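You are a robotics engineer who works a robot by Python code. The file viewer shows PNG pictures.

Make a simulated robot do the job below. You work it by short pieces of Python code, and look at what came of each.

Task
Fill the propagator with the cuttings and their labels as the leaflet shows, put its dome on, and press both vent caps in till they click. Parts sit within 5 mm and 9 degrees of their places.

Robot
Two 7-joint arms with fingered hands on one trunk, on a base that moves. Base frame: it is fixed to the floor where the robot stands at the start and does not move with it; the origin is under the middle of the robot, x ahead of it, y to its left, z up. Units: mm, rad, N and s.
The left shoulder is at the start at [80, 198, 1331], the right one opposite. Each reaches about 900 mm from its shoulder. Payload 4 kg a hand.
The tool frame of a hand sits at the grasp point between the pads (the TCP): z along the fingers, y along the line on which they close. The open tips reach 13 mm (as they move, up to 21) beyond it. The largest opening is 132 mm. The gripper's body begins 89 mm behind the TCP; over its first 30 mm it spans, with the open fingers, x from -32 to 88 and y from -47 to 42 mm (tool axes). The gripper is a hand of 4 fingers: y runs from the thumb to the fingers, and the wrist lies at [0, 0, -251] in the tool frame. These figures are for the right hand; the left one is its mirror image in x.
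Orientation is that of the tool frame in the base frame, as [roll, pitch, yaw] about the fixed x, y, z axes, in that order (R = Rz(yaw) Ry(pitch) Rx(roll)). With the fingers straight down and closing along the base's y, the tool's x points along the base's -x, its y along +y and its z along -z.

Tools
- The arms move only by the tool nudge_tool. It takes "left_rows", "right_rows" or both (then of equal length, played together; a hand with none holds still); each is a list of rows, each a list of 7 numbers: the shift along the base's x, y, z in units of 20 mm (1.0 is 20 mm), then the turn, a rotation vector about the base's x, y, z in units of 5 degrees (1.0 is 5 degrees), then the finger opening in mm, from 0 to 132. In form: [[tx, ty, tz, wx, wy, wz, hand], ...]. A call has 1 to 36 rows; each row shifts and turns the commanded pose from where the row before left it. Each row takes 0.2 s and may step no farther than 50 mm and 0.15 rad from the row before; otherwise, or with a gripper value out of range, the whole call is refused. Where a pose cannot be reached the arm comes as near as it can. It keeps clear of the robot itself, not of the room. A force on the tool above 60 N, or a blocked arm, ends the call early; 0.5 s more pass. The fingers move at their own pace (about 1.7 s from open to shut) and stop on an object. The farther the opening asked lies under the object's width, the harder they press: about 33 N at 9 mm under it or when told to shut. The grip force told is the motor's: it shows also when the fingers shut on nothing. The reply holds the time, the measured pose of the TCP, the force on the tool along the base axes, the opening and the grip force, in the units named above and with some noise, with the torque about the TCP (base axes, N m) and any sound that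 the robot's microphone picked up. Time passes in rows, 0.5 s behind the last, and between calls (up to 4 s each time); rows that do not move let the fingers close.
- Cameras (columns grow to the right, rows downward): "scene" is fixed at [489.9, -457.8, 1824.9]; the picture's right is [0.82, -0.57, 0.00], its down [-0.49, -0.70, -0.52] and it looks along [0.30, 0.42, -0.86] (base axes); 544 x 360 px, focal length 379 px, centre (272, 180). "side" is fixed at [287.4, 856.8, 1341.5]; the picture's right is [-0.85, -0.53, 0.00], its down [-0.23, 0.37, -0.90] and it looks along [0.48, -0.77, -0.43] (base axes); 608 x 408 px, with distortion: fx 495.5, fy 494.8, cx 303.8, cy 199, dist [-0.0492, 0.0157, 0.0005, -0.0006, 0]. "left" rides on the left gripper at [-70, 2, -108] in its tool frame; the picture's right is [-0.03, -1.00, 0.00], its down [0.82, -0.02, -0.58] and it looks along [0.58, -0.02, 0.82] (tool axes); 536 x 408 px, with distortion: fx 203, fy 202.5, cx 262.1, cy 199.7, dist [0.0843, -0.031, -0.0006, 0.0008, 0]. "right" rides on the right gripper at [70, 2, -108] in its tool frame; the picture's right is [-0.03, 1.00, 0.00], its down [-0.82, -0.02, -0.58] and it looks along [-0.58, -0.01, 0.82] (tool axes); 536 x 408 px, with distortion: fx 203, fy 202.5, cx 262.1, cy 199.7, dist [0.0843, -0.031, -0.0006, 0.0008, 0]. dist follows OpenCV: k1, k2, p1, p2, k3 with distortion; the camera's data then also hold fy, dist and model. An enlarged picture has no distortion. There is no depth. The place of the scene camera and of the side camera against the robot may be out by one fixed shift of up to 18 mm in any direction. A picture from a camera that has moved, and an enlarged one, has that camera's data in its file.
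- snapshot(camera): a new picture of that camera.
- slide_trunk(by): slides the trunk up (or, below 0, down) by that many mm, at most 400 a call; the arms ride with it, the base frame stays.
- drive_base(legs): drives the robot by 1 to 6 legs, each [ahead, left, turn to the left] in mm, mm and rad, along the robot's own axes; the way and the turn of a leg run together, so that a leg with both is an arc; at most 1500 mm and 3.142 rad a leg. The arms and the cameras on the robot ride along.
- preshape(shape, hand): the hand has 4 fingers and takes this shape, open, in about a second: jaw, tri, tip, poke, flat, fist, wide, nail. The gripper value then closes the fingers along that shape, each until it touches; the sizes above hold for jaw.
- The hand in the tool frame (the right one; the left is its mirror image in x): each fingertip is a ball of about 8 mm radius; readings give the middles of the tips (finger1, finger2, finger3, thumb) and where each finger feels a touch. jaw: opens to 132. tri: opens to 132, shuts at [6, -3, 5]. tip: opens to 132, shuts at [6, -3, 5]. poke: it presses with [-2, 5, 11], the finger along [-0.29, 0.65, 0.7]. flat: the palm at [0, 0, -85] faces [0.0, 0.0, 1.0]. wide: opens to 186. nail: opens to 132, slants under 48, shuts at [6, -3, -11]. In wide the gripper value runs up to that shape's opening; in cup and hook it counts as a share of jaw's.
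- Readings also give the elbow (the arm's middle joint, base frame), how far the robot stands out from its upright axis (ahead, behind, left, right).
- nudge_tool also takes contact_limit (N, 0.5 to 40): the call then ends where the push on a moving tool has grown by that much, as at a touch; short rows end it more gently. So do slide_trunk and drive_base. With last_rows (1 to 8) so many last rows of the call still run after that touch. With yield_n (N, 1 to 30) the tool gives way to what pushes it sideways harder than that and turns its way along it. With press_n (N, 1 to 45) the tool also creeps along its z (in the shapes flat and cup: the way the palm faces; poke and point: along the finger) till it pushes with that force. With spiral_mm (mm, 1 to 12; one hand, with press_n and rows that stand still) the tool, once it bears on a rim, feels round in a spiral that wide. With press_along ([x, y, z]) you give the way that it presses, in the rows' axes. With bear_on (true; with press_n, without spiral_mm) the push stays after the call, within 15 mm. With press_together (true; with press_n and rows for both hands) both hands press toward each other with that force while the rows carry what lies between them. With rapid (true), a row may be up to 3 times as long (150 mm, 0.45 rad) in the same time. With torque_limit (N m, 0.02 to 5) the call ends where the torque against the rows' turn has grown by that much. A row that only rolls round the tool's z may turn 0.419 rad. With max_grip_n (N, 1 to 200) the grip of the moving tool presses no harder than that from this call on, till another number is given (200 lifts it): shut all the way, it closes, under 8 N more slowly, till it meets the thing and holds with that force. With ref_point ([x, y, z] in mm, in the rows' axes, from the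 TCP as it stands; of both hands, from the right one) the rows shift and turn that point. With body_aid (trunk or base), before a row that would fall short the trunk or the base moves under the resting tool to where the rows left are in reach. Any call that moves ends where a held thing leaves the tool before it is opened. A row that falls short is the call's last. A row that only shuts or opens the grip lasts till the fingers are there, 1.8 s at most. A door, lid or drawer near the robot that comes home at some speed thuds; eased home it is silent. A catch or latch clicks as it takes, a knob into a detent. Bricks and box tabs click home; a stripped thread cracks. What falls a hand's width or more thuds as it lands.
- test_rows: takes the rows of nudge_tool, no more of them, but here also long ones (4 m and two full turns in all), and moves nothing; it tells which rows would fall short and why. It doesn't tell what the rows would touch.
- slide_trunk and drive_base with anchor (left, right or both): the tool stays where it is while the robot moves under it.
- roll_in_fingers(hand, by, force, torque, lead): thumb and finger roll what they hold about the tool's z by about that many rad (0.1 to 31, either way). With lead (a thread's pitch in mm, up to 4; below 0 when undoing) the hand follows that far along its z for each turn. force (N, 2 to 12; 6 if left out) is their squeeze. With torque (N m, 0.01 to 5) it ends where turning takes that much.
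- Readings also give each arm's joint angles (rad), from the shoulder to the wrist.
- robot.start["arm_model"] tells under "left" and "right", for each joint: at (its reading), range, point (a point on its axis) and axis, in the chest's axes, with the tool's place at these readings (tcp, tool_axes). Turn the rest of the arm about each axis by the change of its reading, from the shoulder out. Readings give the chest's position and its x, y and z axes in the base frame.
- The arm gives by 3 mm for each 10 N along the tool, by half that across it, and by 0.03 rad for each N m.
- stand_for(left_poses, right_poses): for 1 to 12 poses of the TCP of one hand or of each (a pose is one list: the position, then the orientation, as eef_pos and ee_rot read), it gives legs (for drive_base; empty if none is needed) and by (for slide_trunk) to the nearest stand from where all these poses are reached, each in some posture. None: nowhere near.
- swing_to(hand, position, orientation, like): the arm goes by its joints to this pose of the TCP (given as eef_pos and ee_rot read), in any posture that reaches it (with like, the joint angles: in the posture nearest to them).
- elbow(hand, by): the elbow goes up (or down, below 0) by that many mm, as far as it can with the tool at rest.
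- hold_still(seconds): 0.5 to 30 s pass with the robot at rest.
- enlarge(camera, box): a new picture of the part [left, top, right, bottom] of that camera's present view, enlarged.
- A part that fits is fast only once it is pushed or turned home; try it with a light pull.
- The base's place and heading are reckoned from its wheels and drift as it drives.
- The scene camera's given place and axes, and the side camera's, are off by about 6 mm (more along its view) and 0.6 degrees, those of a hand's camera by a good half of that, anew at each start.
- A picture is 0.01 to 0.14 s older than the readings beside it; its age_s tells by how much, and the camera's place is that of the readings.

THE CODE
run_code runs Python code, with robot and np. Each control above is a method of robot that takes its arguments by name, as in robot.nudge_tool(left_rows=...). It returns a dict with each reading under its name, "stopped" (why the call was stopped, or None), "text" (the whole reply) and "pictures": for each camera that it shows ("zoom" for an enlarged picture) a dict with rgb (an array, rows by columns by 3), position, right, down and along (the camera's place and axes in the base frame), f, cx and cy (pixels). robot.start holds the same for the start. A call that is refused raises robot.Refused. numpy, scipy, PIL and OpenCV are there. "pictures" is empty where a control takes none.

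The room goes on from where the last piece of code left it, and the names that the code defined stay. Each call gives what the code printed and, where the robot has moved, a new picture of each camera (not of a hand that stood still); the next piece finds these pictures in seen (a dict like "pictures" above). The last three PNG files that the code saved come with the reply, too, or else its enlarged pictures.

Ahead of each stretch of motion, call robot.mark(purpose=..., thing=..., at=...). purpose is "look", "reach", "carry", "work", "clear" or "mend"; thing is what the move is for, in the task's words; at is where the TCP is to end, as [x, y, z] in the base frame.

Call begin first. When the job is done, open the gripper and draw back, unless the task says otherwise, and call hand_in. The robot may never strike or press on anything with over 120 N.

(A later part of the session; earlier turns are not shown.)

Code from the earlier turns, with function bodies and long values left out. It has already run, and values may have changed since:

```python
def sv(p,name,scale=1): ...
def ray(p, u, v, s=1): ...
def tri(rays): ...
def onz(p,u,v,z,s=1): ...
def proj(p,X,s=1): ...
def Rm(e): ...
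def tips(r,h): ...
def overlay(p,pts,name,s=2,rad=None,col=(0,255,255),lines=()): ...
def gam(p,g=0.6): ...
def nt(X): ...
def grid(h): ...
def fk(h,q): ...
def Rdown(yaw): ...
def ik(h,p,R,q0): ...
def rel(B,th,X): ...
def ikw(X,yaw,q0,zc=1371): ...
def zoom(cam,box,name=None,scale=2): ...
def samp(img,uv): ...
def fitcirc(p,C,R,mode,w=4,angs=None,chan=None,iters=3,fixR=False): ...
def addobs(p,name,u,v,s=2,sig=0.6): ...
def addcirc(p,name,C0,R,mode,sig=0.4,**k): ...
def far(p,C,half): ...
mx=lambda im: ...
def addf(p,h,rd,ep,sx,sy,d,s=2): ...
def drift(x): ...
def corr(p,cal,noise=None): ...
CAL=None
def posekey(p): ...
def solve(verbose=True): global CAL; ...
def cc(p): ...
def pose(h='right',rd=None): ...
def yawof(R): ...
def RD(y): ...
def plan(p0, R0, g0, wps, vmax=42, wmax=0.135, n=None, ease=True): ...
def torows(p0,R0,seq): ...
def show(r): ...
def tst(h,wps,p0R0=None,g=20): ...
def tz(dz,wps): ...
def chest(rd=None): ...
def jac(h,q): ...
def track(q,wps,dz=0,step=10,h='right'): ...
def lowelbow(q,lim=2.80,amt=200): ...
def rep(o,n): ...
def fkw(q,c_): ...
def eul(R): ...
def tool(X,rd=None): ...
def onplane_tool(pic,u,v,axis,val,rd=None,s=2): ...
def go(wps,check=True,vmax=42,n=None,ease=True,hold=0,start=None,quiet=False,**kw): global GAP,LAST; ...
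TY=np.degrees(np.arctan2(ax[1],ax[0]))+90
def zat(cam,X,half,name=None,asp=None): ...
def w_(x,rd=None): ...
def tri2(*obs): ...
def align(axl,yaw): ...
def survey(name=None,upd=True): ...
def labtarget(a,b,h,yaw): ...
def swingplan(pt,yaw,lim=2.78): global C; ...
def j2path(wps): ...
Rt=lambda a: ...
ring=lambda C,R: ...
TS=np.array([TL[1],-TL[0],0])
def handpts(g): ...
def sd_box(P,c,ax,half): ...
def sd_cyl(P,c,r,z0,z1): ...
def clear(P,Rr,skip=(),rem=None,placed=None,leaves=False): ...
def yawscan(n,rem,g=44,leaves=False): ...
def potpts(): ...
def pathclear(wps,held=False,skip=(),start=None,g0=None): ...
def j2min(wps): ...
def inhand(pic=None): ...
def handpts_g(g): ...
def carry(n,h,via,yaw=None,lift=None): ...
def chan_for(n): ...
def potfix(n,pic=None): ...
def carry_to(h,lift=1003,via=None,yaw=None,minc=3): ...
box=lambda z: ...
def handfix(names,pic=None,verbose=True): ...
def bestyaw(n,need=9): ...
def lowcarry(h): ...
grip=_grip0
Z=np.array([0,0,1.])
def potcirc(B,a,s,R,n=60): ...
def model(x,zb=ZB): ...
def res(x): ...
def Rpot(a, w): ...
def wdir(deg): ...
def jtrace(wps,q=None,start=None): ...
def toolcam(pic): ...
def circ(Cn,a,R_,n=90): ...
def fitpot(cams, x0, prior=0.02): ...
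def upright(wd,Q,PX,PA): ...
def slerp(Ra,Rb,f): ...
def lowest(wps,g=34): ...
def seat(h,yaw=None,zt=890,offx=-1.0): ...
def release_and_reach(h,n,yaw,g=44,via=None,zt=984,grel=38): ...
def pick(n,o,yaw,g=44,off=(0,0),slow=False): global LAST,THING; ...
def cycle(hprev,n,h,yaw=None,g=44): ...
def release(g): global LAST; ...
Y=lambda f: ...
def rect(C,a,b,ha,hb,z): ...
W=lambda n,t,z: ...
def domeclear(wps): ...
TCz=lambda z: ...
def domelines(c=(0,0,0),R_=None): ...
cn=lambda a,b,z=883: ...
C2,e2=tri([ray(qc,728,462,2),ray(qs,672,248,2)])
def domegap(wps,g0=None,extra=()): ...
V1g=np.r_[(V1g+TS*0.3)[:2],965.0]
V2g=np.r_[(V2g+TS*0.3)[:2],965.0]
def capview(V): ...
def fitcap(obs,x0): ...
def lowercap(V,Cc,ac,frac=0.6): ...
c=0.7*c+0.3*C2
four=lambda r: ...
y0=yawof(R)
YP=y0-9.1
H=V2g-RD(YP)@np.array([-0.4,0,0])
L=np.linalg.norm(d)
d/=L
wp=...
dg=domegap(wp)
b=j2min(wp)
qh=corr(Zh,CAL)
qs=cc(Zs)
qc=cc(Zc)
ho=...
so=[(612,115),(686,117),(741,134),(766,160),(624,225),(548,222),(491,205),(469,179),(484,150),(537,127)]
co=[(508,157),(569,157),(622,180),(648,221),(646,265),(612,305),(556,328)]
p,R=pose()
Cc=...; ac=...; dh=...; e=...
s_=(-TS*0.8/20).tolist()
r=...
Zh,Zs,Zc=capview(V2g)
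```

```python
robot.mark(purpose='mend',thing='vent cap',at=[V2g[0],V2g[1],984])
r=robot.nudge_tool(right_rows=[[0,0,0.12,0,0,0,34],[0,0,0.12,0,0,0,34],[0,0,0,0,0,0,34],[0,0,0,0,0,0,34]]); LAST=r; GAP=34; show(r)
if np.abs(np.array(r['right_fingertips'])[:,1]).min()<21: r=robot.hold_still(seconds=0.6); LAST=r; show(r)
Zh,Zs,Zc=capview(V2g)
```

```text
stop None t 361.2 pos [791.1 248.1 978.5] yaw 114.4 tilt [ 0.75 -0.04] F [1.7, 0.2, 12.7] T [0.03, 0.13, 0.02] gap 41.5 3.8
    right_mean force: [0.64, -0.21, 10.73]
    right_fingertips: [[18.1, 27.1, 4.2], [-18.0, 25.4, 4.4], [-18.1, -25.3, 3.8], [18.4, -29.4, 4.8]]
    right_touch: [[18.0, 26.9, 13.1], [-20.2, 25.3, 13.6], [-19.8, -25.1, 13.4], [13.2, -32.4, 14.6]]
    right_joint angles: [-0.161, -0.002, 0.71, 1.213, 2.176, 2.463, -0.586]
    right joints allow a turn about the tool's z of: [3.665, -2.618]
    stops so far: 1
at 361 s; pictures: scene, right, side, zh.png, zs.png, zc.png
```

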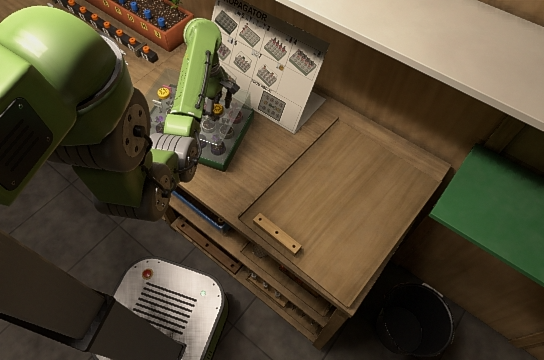

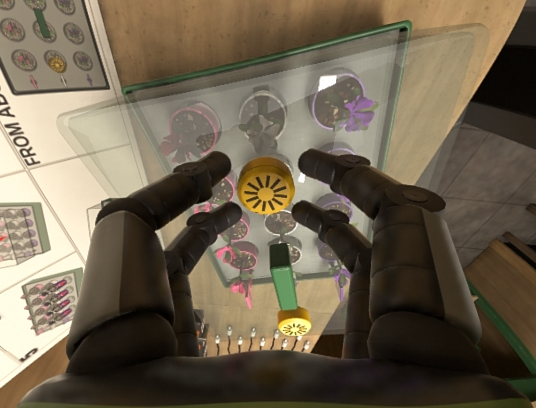

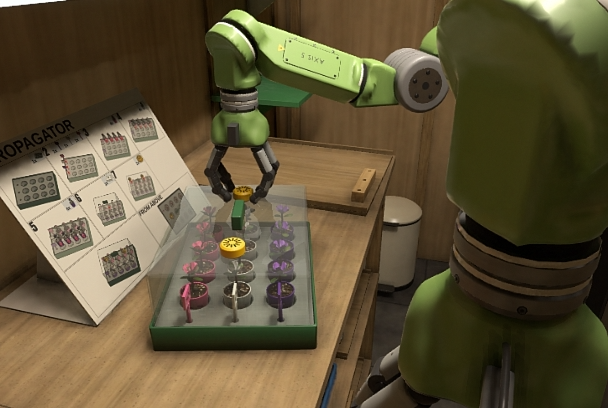

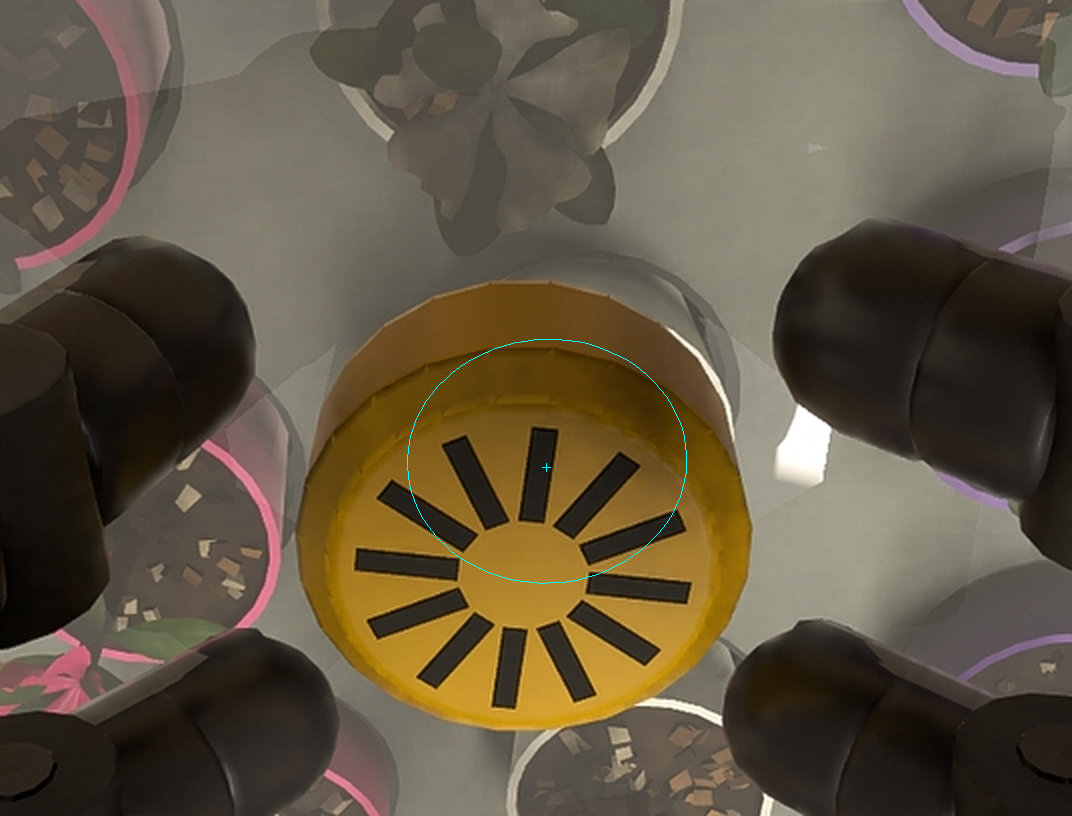

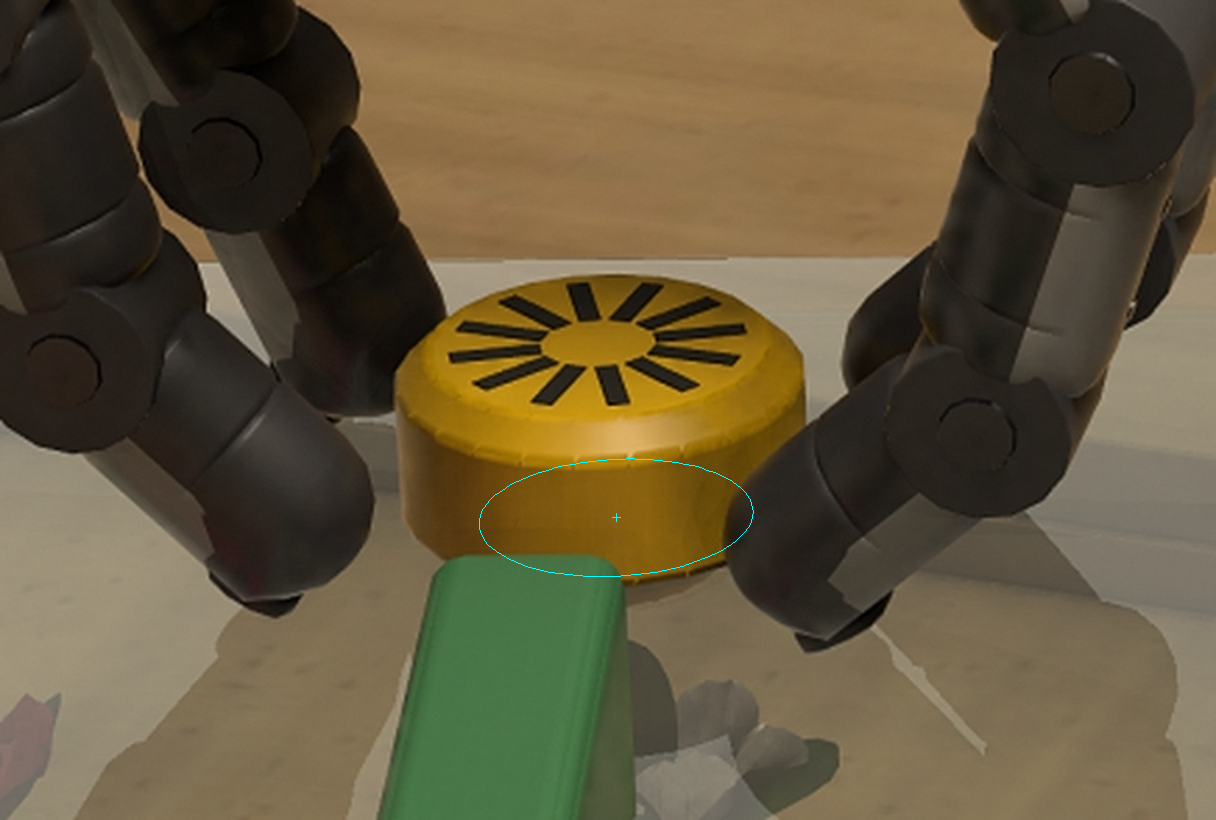

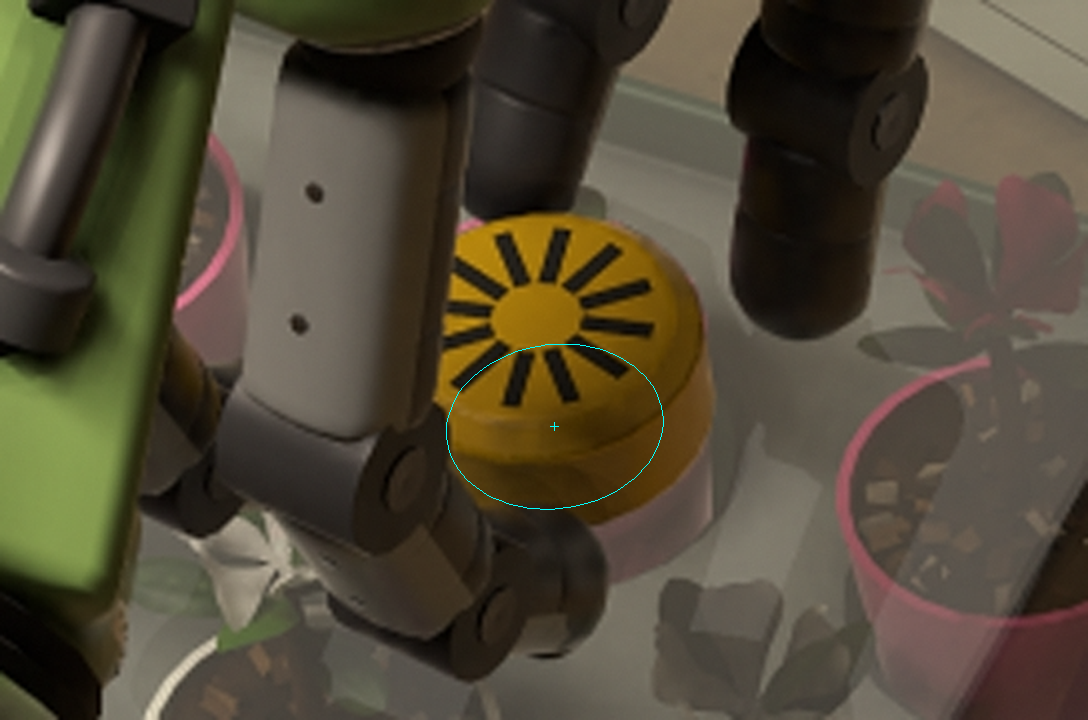

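```python
qh=corr(Zh,CAL); qs=cc(Zs); qc=cc(Zc)
ho=[(455,440),(545,429),(630,459),(681,520),(690,592),(652,657),(585,698),(504,707),(427,682),(372,629),(357,560),(385,491)]
so=[(578,284),(652,285),(711,301),(745,328),(738,360),(693,387),(619,405),(541,403),(479,385),(450,357),(460,326),(506,300)]
co=[(503,235),(562,231),(615,249),(647,287),(652,329),(625,370),(571,399),(511,405),(457,385)]
p,R=pose()
Cc,ac,dh,e=fitcap([(qs,so,12.87,1,False),(qc,co,12.87,0.7,False),(qh,ho,12.87,1,True),(qs,[(598,343)],0,1,False),(qh,[(523,573)],0,1,True),(qc,[(537,317)],0,1,False)],p)
P=np.array([onz(qs,u,v,Cc[2],2) for u,v in so])-Cc; ph=np.degrees(np.angle(np.exp(12j*np.arctan2(P[:,1],P[:,0])).mean())/12)
print(Cc,ac,dh,e,'tilt',np.degrees(np.arccos(ac[2])),'phase',ph,TY%30); print('tool',tool(Cc-dh))
tg=np.r_[(Cc-dh*0.7)[:2],Cc[2]+1.3]; y0=yawof(R)
r=go([(p+[0,0,7],y0,34),(tg+[0,0,3.6],y0,34)],vmax=6,ease=False)
print('above cap top',pose()[0][2]-Cc[2],tool(Cc-dh))
```

```text
[791.92 246.18 981.97] [-0.  0.  1.] [-1.69  0.36 -0.72] 0.2728028902833627 tilt 0.2096615867718549 phase -13.306524467706973 3.908757200420041
tool [[ 3.14 -1.39 -4.15]]
stop stopped in row 2 (right hand): the held thing left the tool; the commanded pose is now the measured one t 362.8 pos [793.1 243.2 980.2] yaw 114.5 tilt [-0.33 -0.59] F [-0.3, -0.6, 1.1] T [0.02, 0.01, 0.03] gap 33.7 0.0
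    right_fingertips: [[18.3, 24.1, 5.6], [-18.3, 24.8, 5.2], [-17.9, -24.2, 5.4], [17.9, -24.8, 5.4]]
    right_touch: [-, -, [-21.8, -24.0, 15.5], -]
    right_joint angles: [-0.152, -0.003, 0.733, 1.189, 2.155, 2.499, -0.623]
    right joints allow a turn about the tool's z of: [3.84, -2.618]
    stops so far: 1
    stopped in row 2 (right hand): the held thing left the tool; the commanded pose is now the measured one
   err [-0.   -2.72 -6.67] 2 rows
above cap top -1.768442404447228 [[-2.15 -1.52 -2.52]]
at 363 s; pictures: scene, right, side
```

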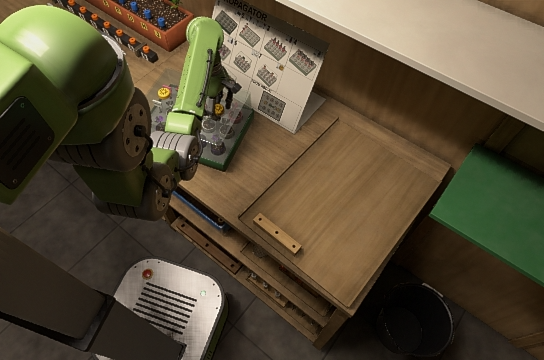

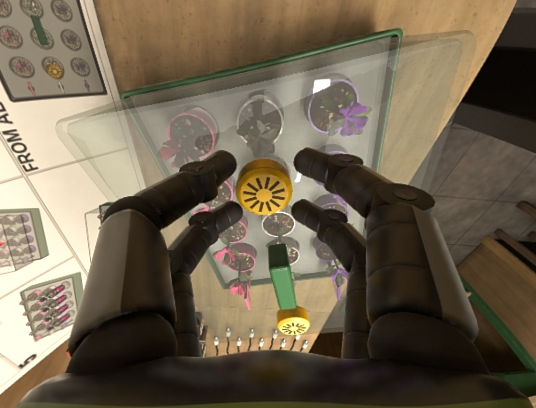

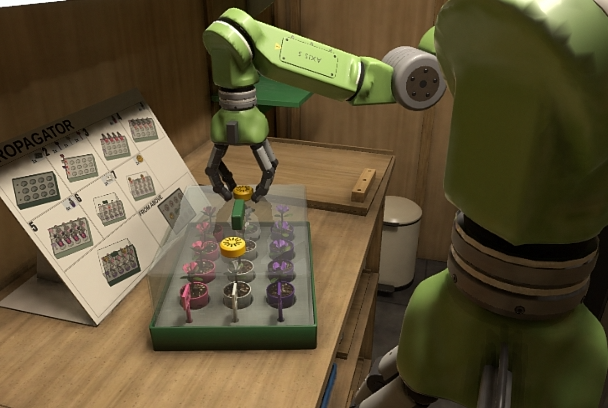

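```python
L1=zoom('right',[0,10,110,95],'l1.png')
L2=zoom('scene',[252,88,292,124],'l2.png')
Zc1=zat('scene',V1g+[0,0,15],25,'zc.png')
```

```text
at 363 s; pictures: l1.png, l2.png, zc.png
```

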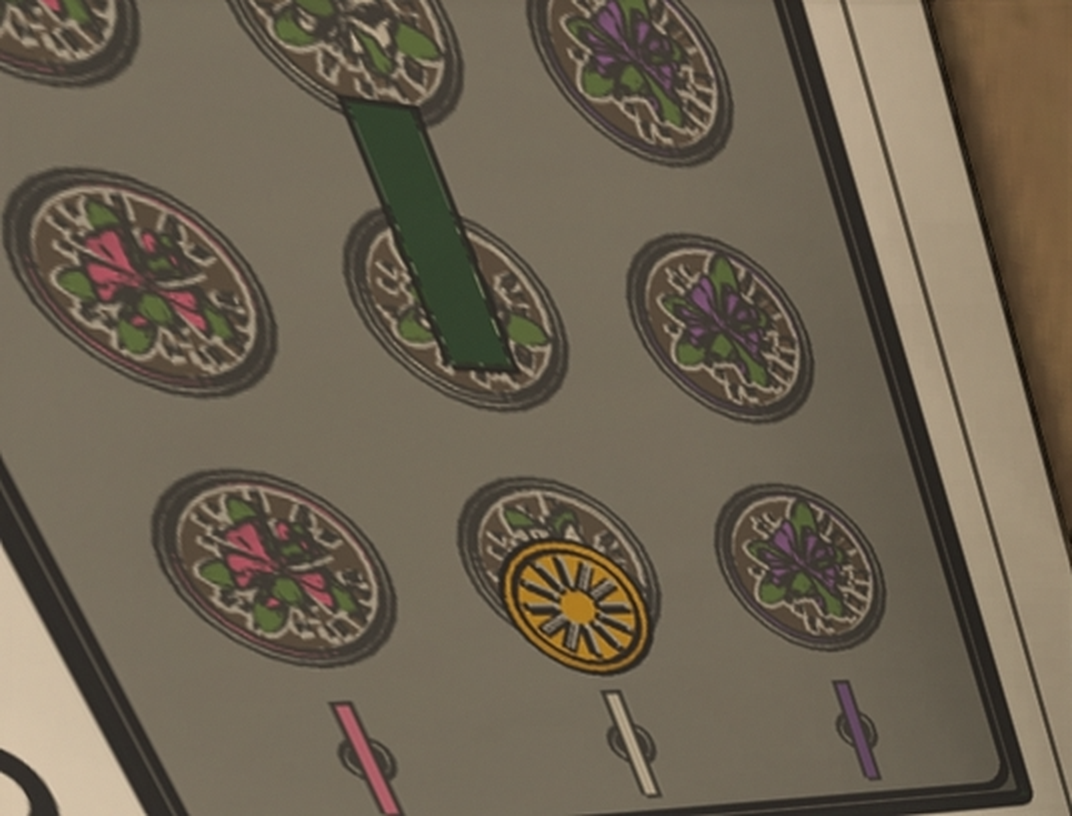

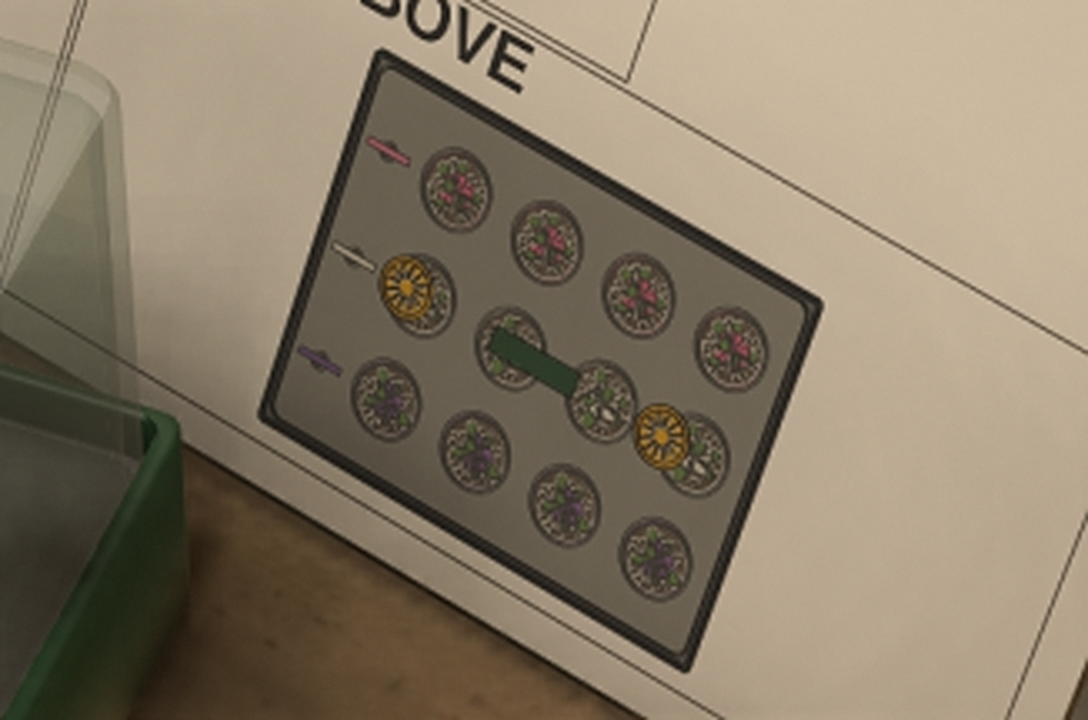

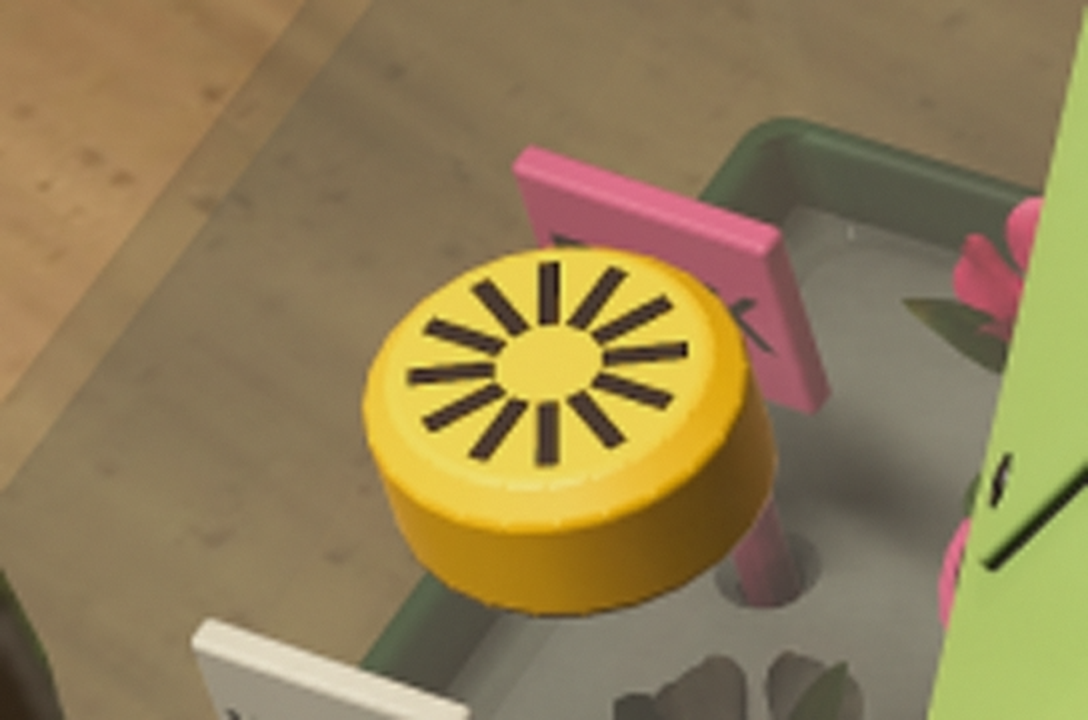

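```python
robot.mark(purpose='mend',thing='vent cap',at=[V2g[0],V2g[1],983])
tg=np.r_[(Cc-dh*0.7)[:2],Cc[2]+1.8]
r=go([(tg,123,34)],vmax=6,ease=False); print('above cap top',pose()[0][2]-Cc[2],tool(Cc-dh*0.7))
assert not r['stopped'] and -0.5<pose()[0][2]-Cc[2]<3.3
r=grip(0,max_grip_n=14)
if not four(r): r=robot.hold_still(seconds=0.5); LAST=r; show(r)
Zh,Zs,Zc=capview(V2g)
```

```text
stop stopped in row 1 (right hand): the held thing left the tool; the commanded pose is now the measured one t 363.5 pos [791.8 243.9 981.8] yaw 114.5 tilt [-0.31 -0.65] F [0.3, 0.9, 0.2] T [0.0, -0.01, -0.02] gap 34.3 0.0
    right_fingertips: [[18.3, 24.1, 5.6], [-18.3, 24.8, 5.2], [-18.1, -26.1, 4.8], [17.9, -24.8, 5.4]]
    right_joint angles: [-0.154, -0.002, 0.733, 1.187, 2.152, 2.501, -0.623]
    right joints allow a turn about the tool's z of: [3.84, -2.618]
    stops so far: 1
    stopped in row 1 (right hand): the held thing left the tool; the commanded pose is now the measured one
   err [-1.3  -2.02 -1.97] 2 rows
above cap top -0.16844240444731895 [[-1.29 -2.02 -0.7 ]]
Traceback (most recent call last):
  File "code143", line 5, in <module>
    assert not r['stopped'] and -0.5<pose()[0][2]-Cc[2]<3.3
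           ^^^^^^^^^^^^^^^^^^^^^^^^^^^^^^^^^^^^^^^^^^^^^^^^
AssertionError
at 363 s; pictures: scene, side
```

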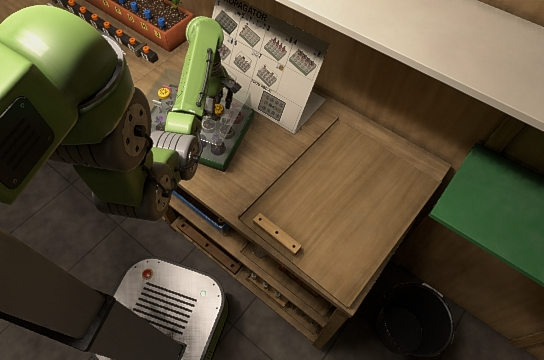

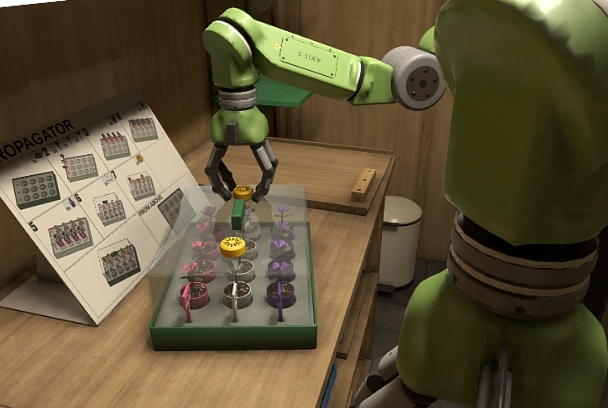

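```python
r=go([(tg,123,39)],vmax=6,ease=False); print('above cap top',pose()[0][2]-Cc[2],tool(Cc-dh*0.7))
assert not r['stopped'] and -0.5<pose()[0][2]-Cc[2]<3.3
r=grip(0,max_grip_n=14)
if not four(r): r=robot.hold_still(seconds=0.5); LAST=r; show(r)
Zh,Zs,Zc=capview(V2g)
```

```text
stop None t 364.4 pos [793.2 246.3 984.5] yaw 123.3 tilt [-0.35  0.05] F [-0.3, -0.2, 0.6] T [0.0, -0.03, -0.01] gap 38.3 0.0
    right_fingertips: [[17.1, 28.0, 6.7], [-17.6, 27.4, 4.4], [-18.4, -27.5, 4.5], [18.4, -26.8, 5.4]]
    right_joint angles: [-0.148, -0.014, 0.761, 1.175, 2.173, 2.487, -0.766]
    right joints allow a turn about the tool's z of: [4.014, -2.443]
    stops so far: 1
   err [0.1  0.38 0.73] 2 rows
above cap top 2.5315575955527265 [[0.27 0.28 2.03]]
stop None t 365.7 pos [793.3 246.  984.7] yaw 123.2 tilt [-0.41  0.14] F [1.0, -1.1, 0.1] T [0.01, 0.01, -0.01] gap 15.9 9.9
    right_mean force: [0.24, -0.18, 0.15]
    right_fingertips: [[17.4, 16.8, 5.2], [-18.5, 16.3, 5.1], [-17.9, -16.5, 4.9], [17.3, -16.7, 4.8]]
    right_touch: [[13.9, 11.7, 5.0], [-13.0, 10.8, 4.8], [-13.4, -11.0, 5.9], [13.0, -12.4, 5.5]]
    right_joint angles: [-0.148, -0.014, 0.761, 1.176, 2.173, 2.487, -0.764]
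    right joints allow a turn about the tool's z of: [4.014, -2.443]
    stops so far: 1
at 366 s; pictures: scene, right, side, zh.png, zs.png, zc.png
```

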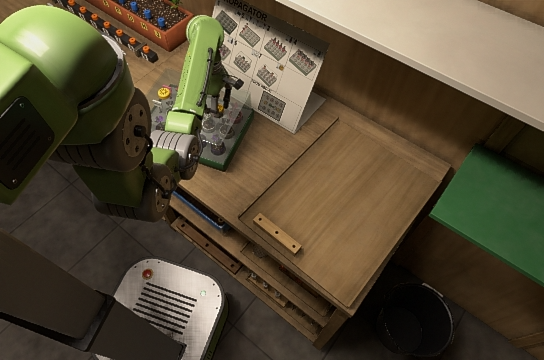

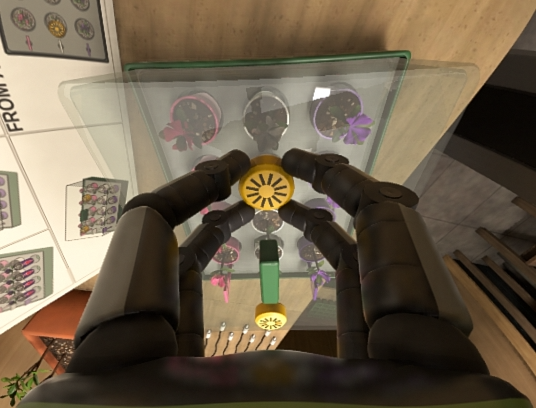

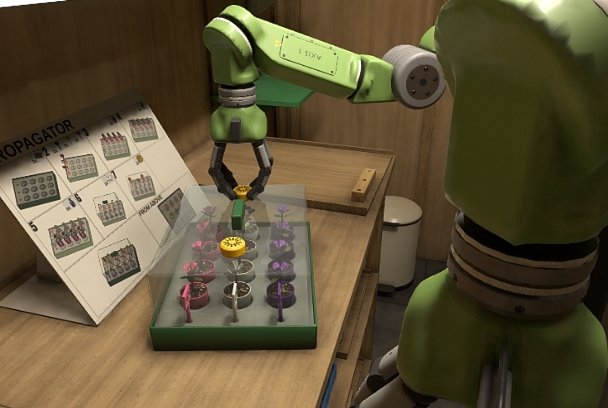

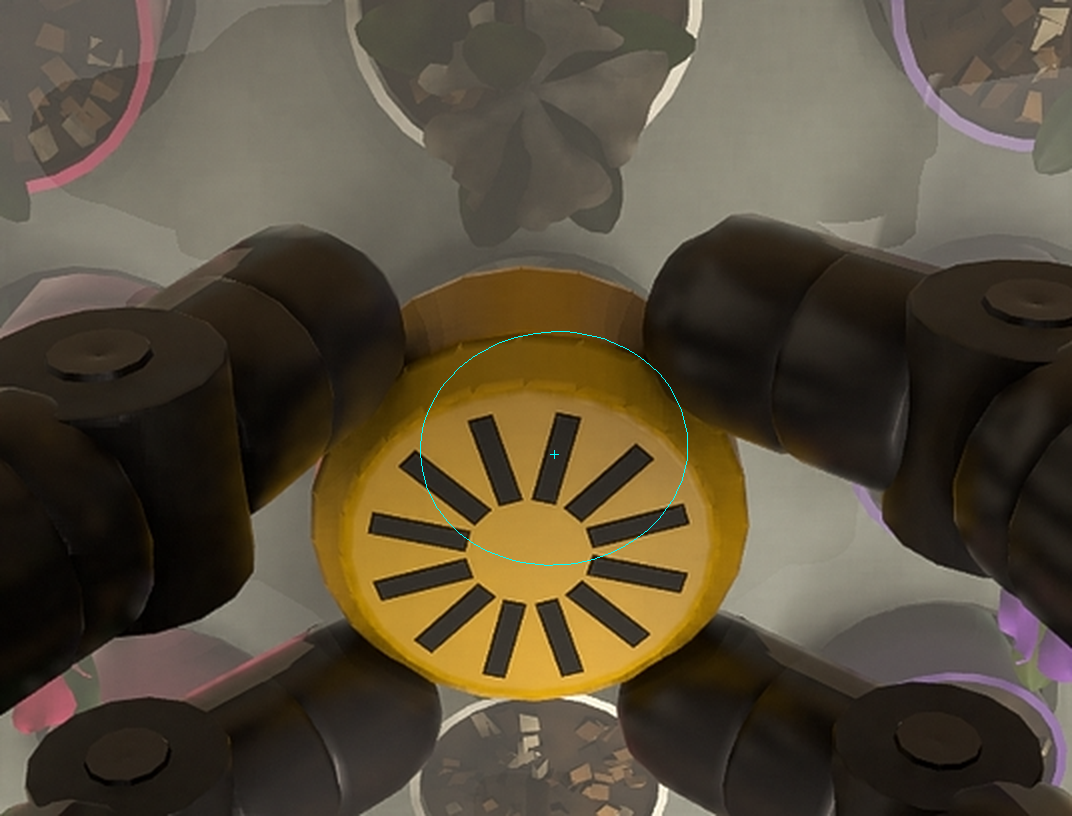

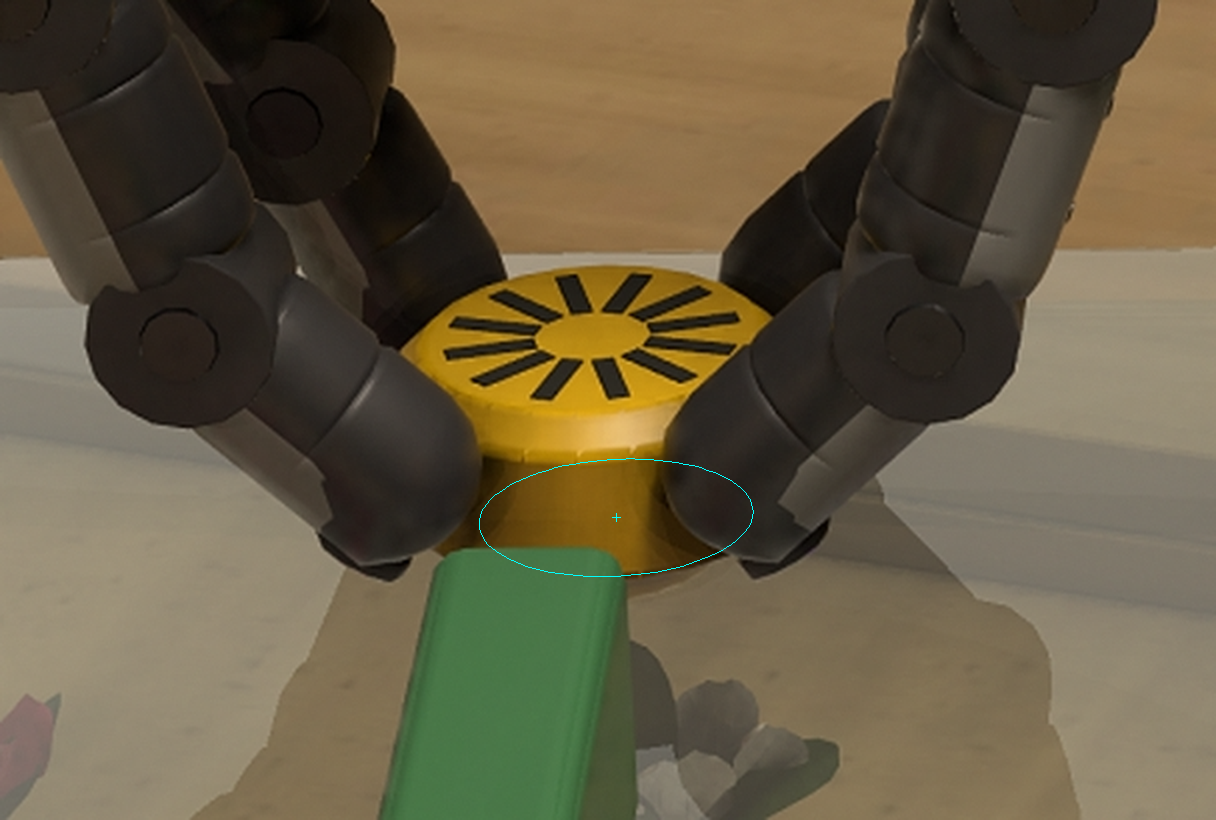

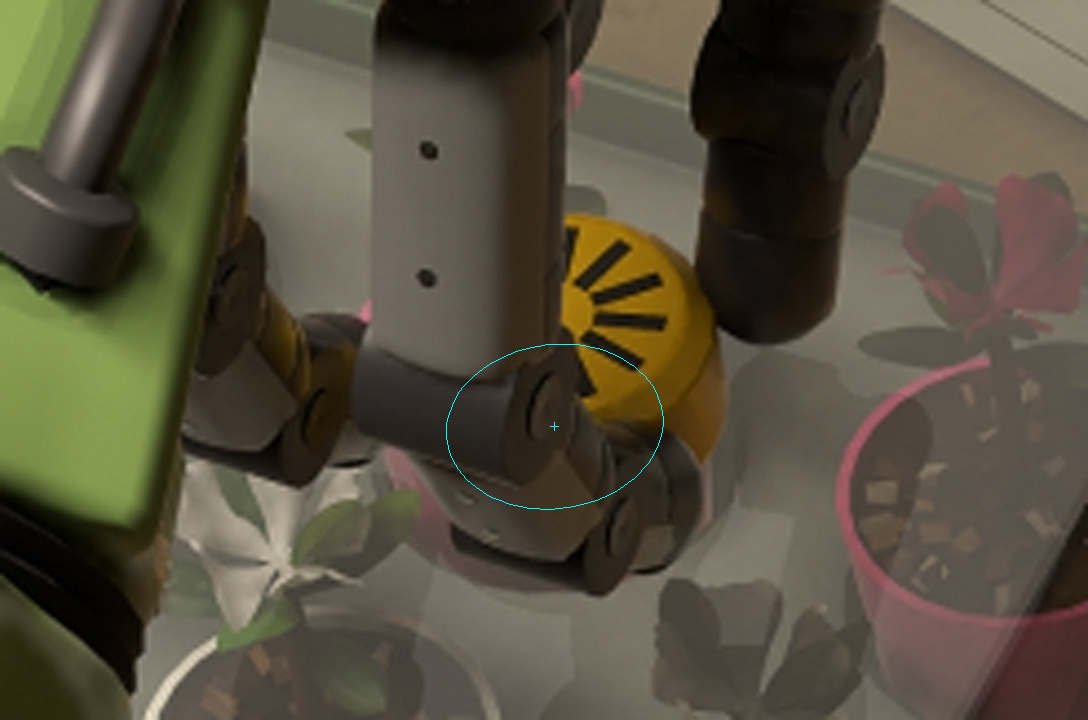

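```python
robot.mark(purpose='work',thing='vent cap',at=[V2g[0],V2g[1],981])
r=robot.nudge_tool(right_rows=[[0,0,0,0,0,-1.4,0]]*2,max_grip_n=24); LAST=r; show(r); assert not r['stopped']
r=robot.nudge_tool(right_rows=[[0,0,0,0,0,0,0]]*7,press_n=20,press_along=[0,0,-1]); LAST=r; show(r)
Zh,Zs,Zc=capview(V2g)
```

```text
stop None t 366.5 pos [793.2 246.1 984.5] yaw 109.1 tilt [-0.47  0.02] F [-2.0, -1.1, 0.8] T [0.01, 0.05, -0.03] gap 13.0 17.1
    right_fingertips: [[18.0, 14.8, 4.7], [-17.9, 11.8, 4.4], [-18.0, -12.7, 4.2], [19.0, -9.7, 2.8]]
    right_touch: [[14.7, 10.1, 4.5], [-14.4, 10.4, 10.0], [-13.7, -11.4, 6.1], [15.4, -8.8, 6.3]]
    right_joint angles: [-0.148, 0.007, 0.721, 1.204, 2.154, 2.512, -0.538]
    right joints allow a turn about the tool's z of: [3.665, -2.618]
    stops so far: 1
stop None t 368.1 pos [793.1 245.7 979.9] yaw 109.2 tilt [-0.25  0.28] F [-5.2, -6.3, 21.2] T [-0.04, 0.19, 0.02] gap 13.0 23.8
    right_mean force: [-4.17, -4.6, 15.94]
    right_fingertips: [[18.0, 14.8, 4.7], [-18.2, 11.9, 3.0], [-18.0, -12.7, 4.2], [18.8, -8.8, 2.5]]
    right_touch: [[15.0, 11.0, 6.4], [-14.0, 8.7, 10.0], [-13.9, -11.2, 6.2], [16.7, -9.2, 7.7]]
    right_joint angles: [-0.147, 0.021, 0.693, 1.206, 2.178, 2.484, -0.518]
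    right joints allow a turn about the tool's z of: [3.665, -2.793]
    heard: snap
    stops so far: 1
at 368 s; pictures: scene, right, side, zh.png, zs.png, zc.png
```

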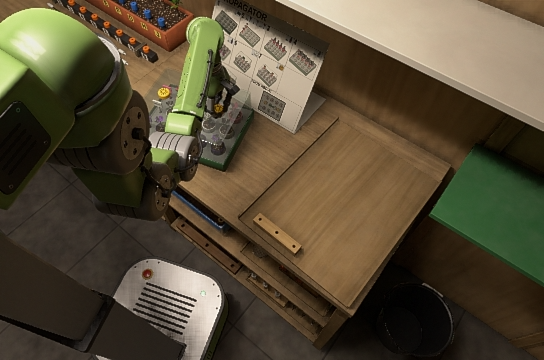

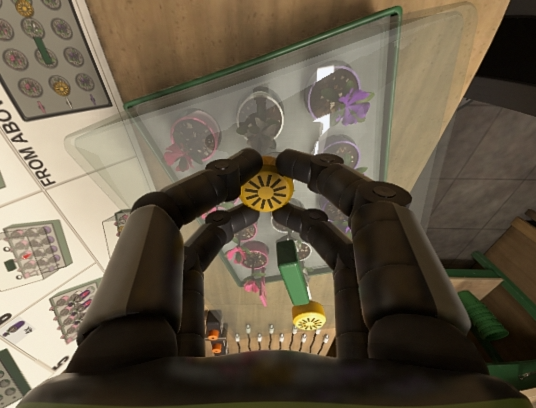

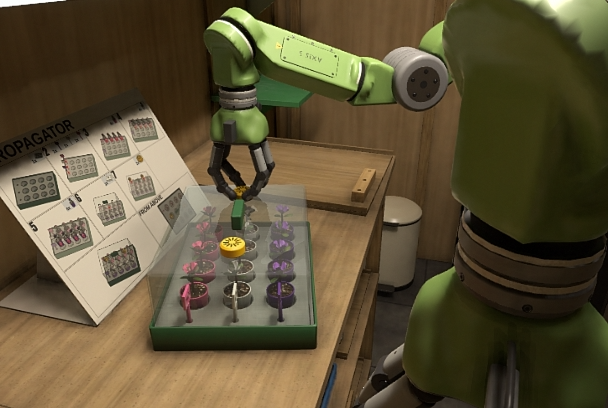

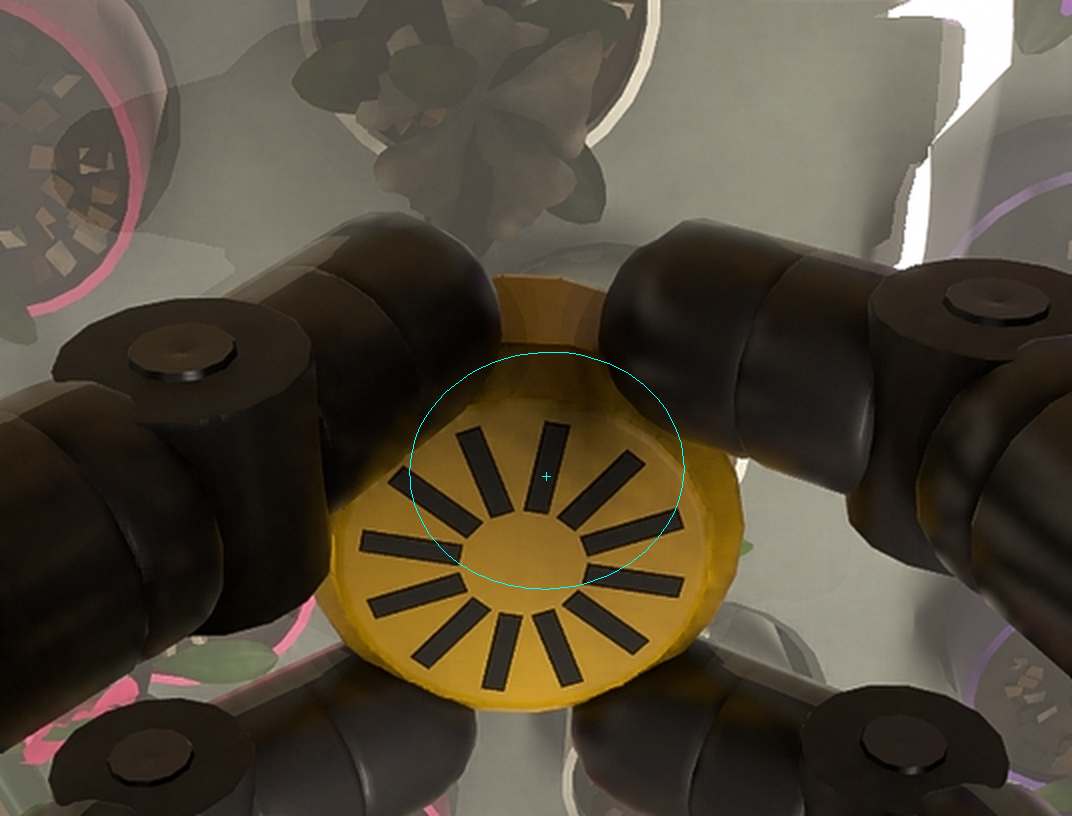

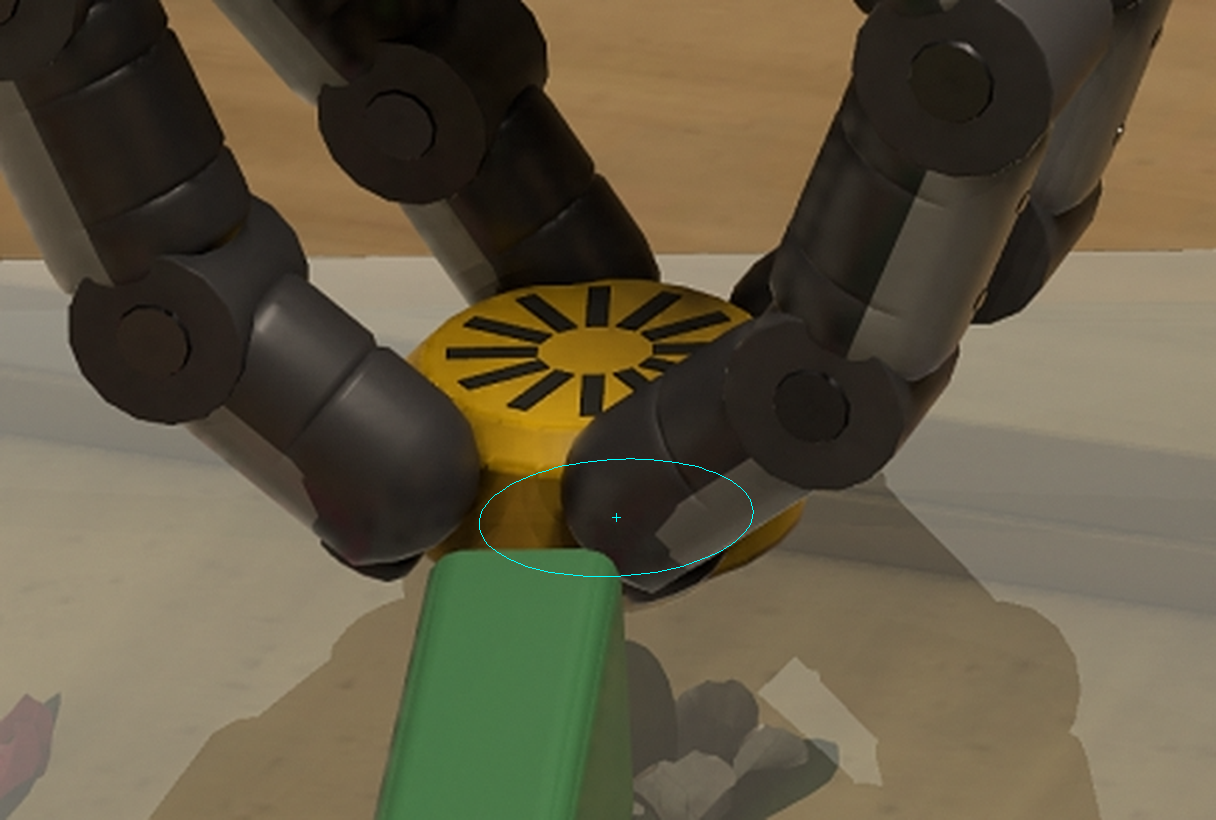

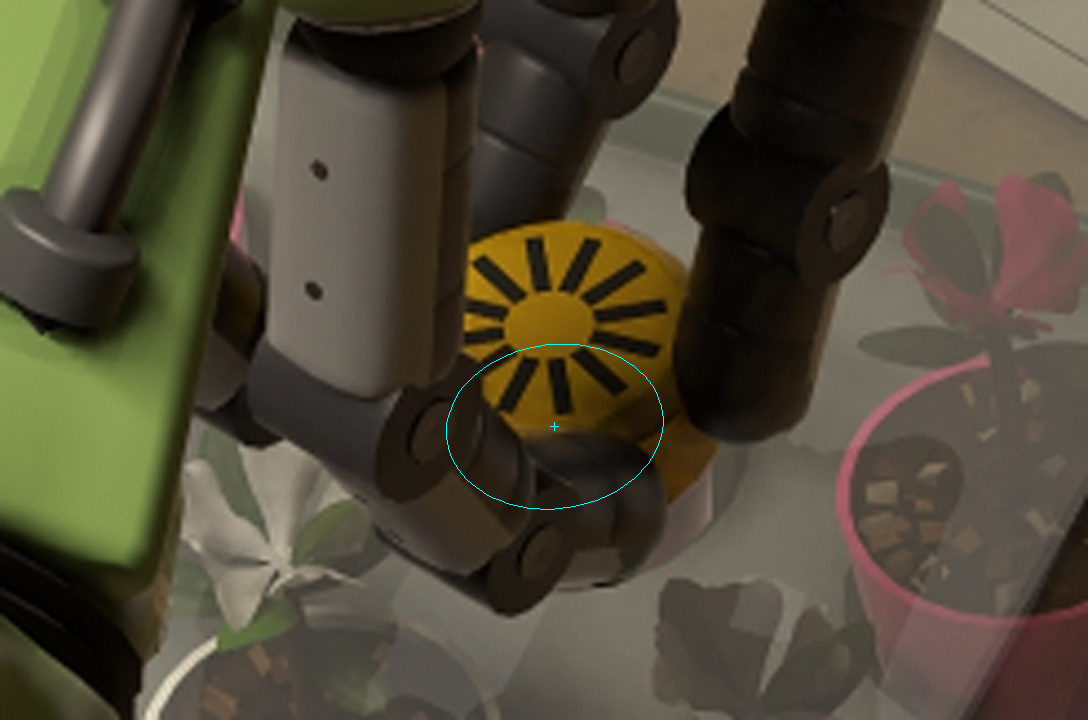

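```python
robot.mark(purpose='work',thing='vent cap',at=[V2g[0],V2g[1],983])
r=robot.nudge_tool(right_rows=[[0,0,0,0,0,0,0]]*5,press_n=1.5,press_along=[0,0,1]); LAST=r; show(r)
Zs=zat('side',V2g+[0,0,10],36); overlay(cc(Zs),[V2g],'zs.png',lines=[circ(V2g,Z,12)])
```

```text
stop None t 369.5 pos [792.5 246.9 985.2] yaw 109.2 tilt [-0.22  0.17] F [-2.6, 2.4, -2.0] T [0.01, 0.15, 0.04] gap 12.7 23.9
    right_mean force: [-3.13, -0.88, 1.38]
    right_fingertips: [[17.9, 13.7, 5.0], [-18.0, 10.2, 3.1], [-18.0, -12.7, 4.2], [20.2, -10.6, 2.8]]
    right_touch: [[14.1, 10.1, 6.5], [-14.4, 8.9, 10.3], [-14.4, -11.3, 5.8], [16.1, -9.3, 7.2]]
    right_joint angles: [-0.15, 0.003, 0.724, 1.208, 2.15, 2.517, -0.541]
    right joints allow a turn about the tool's z of: [3.84, -2.618]
    stops so far: 1
at 370 s; pictures: scene, right, side, zs.png
```

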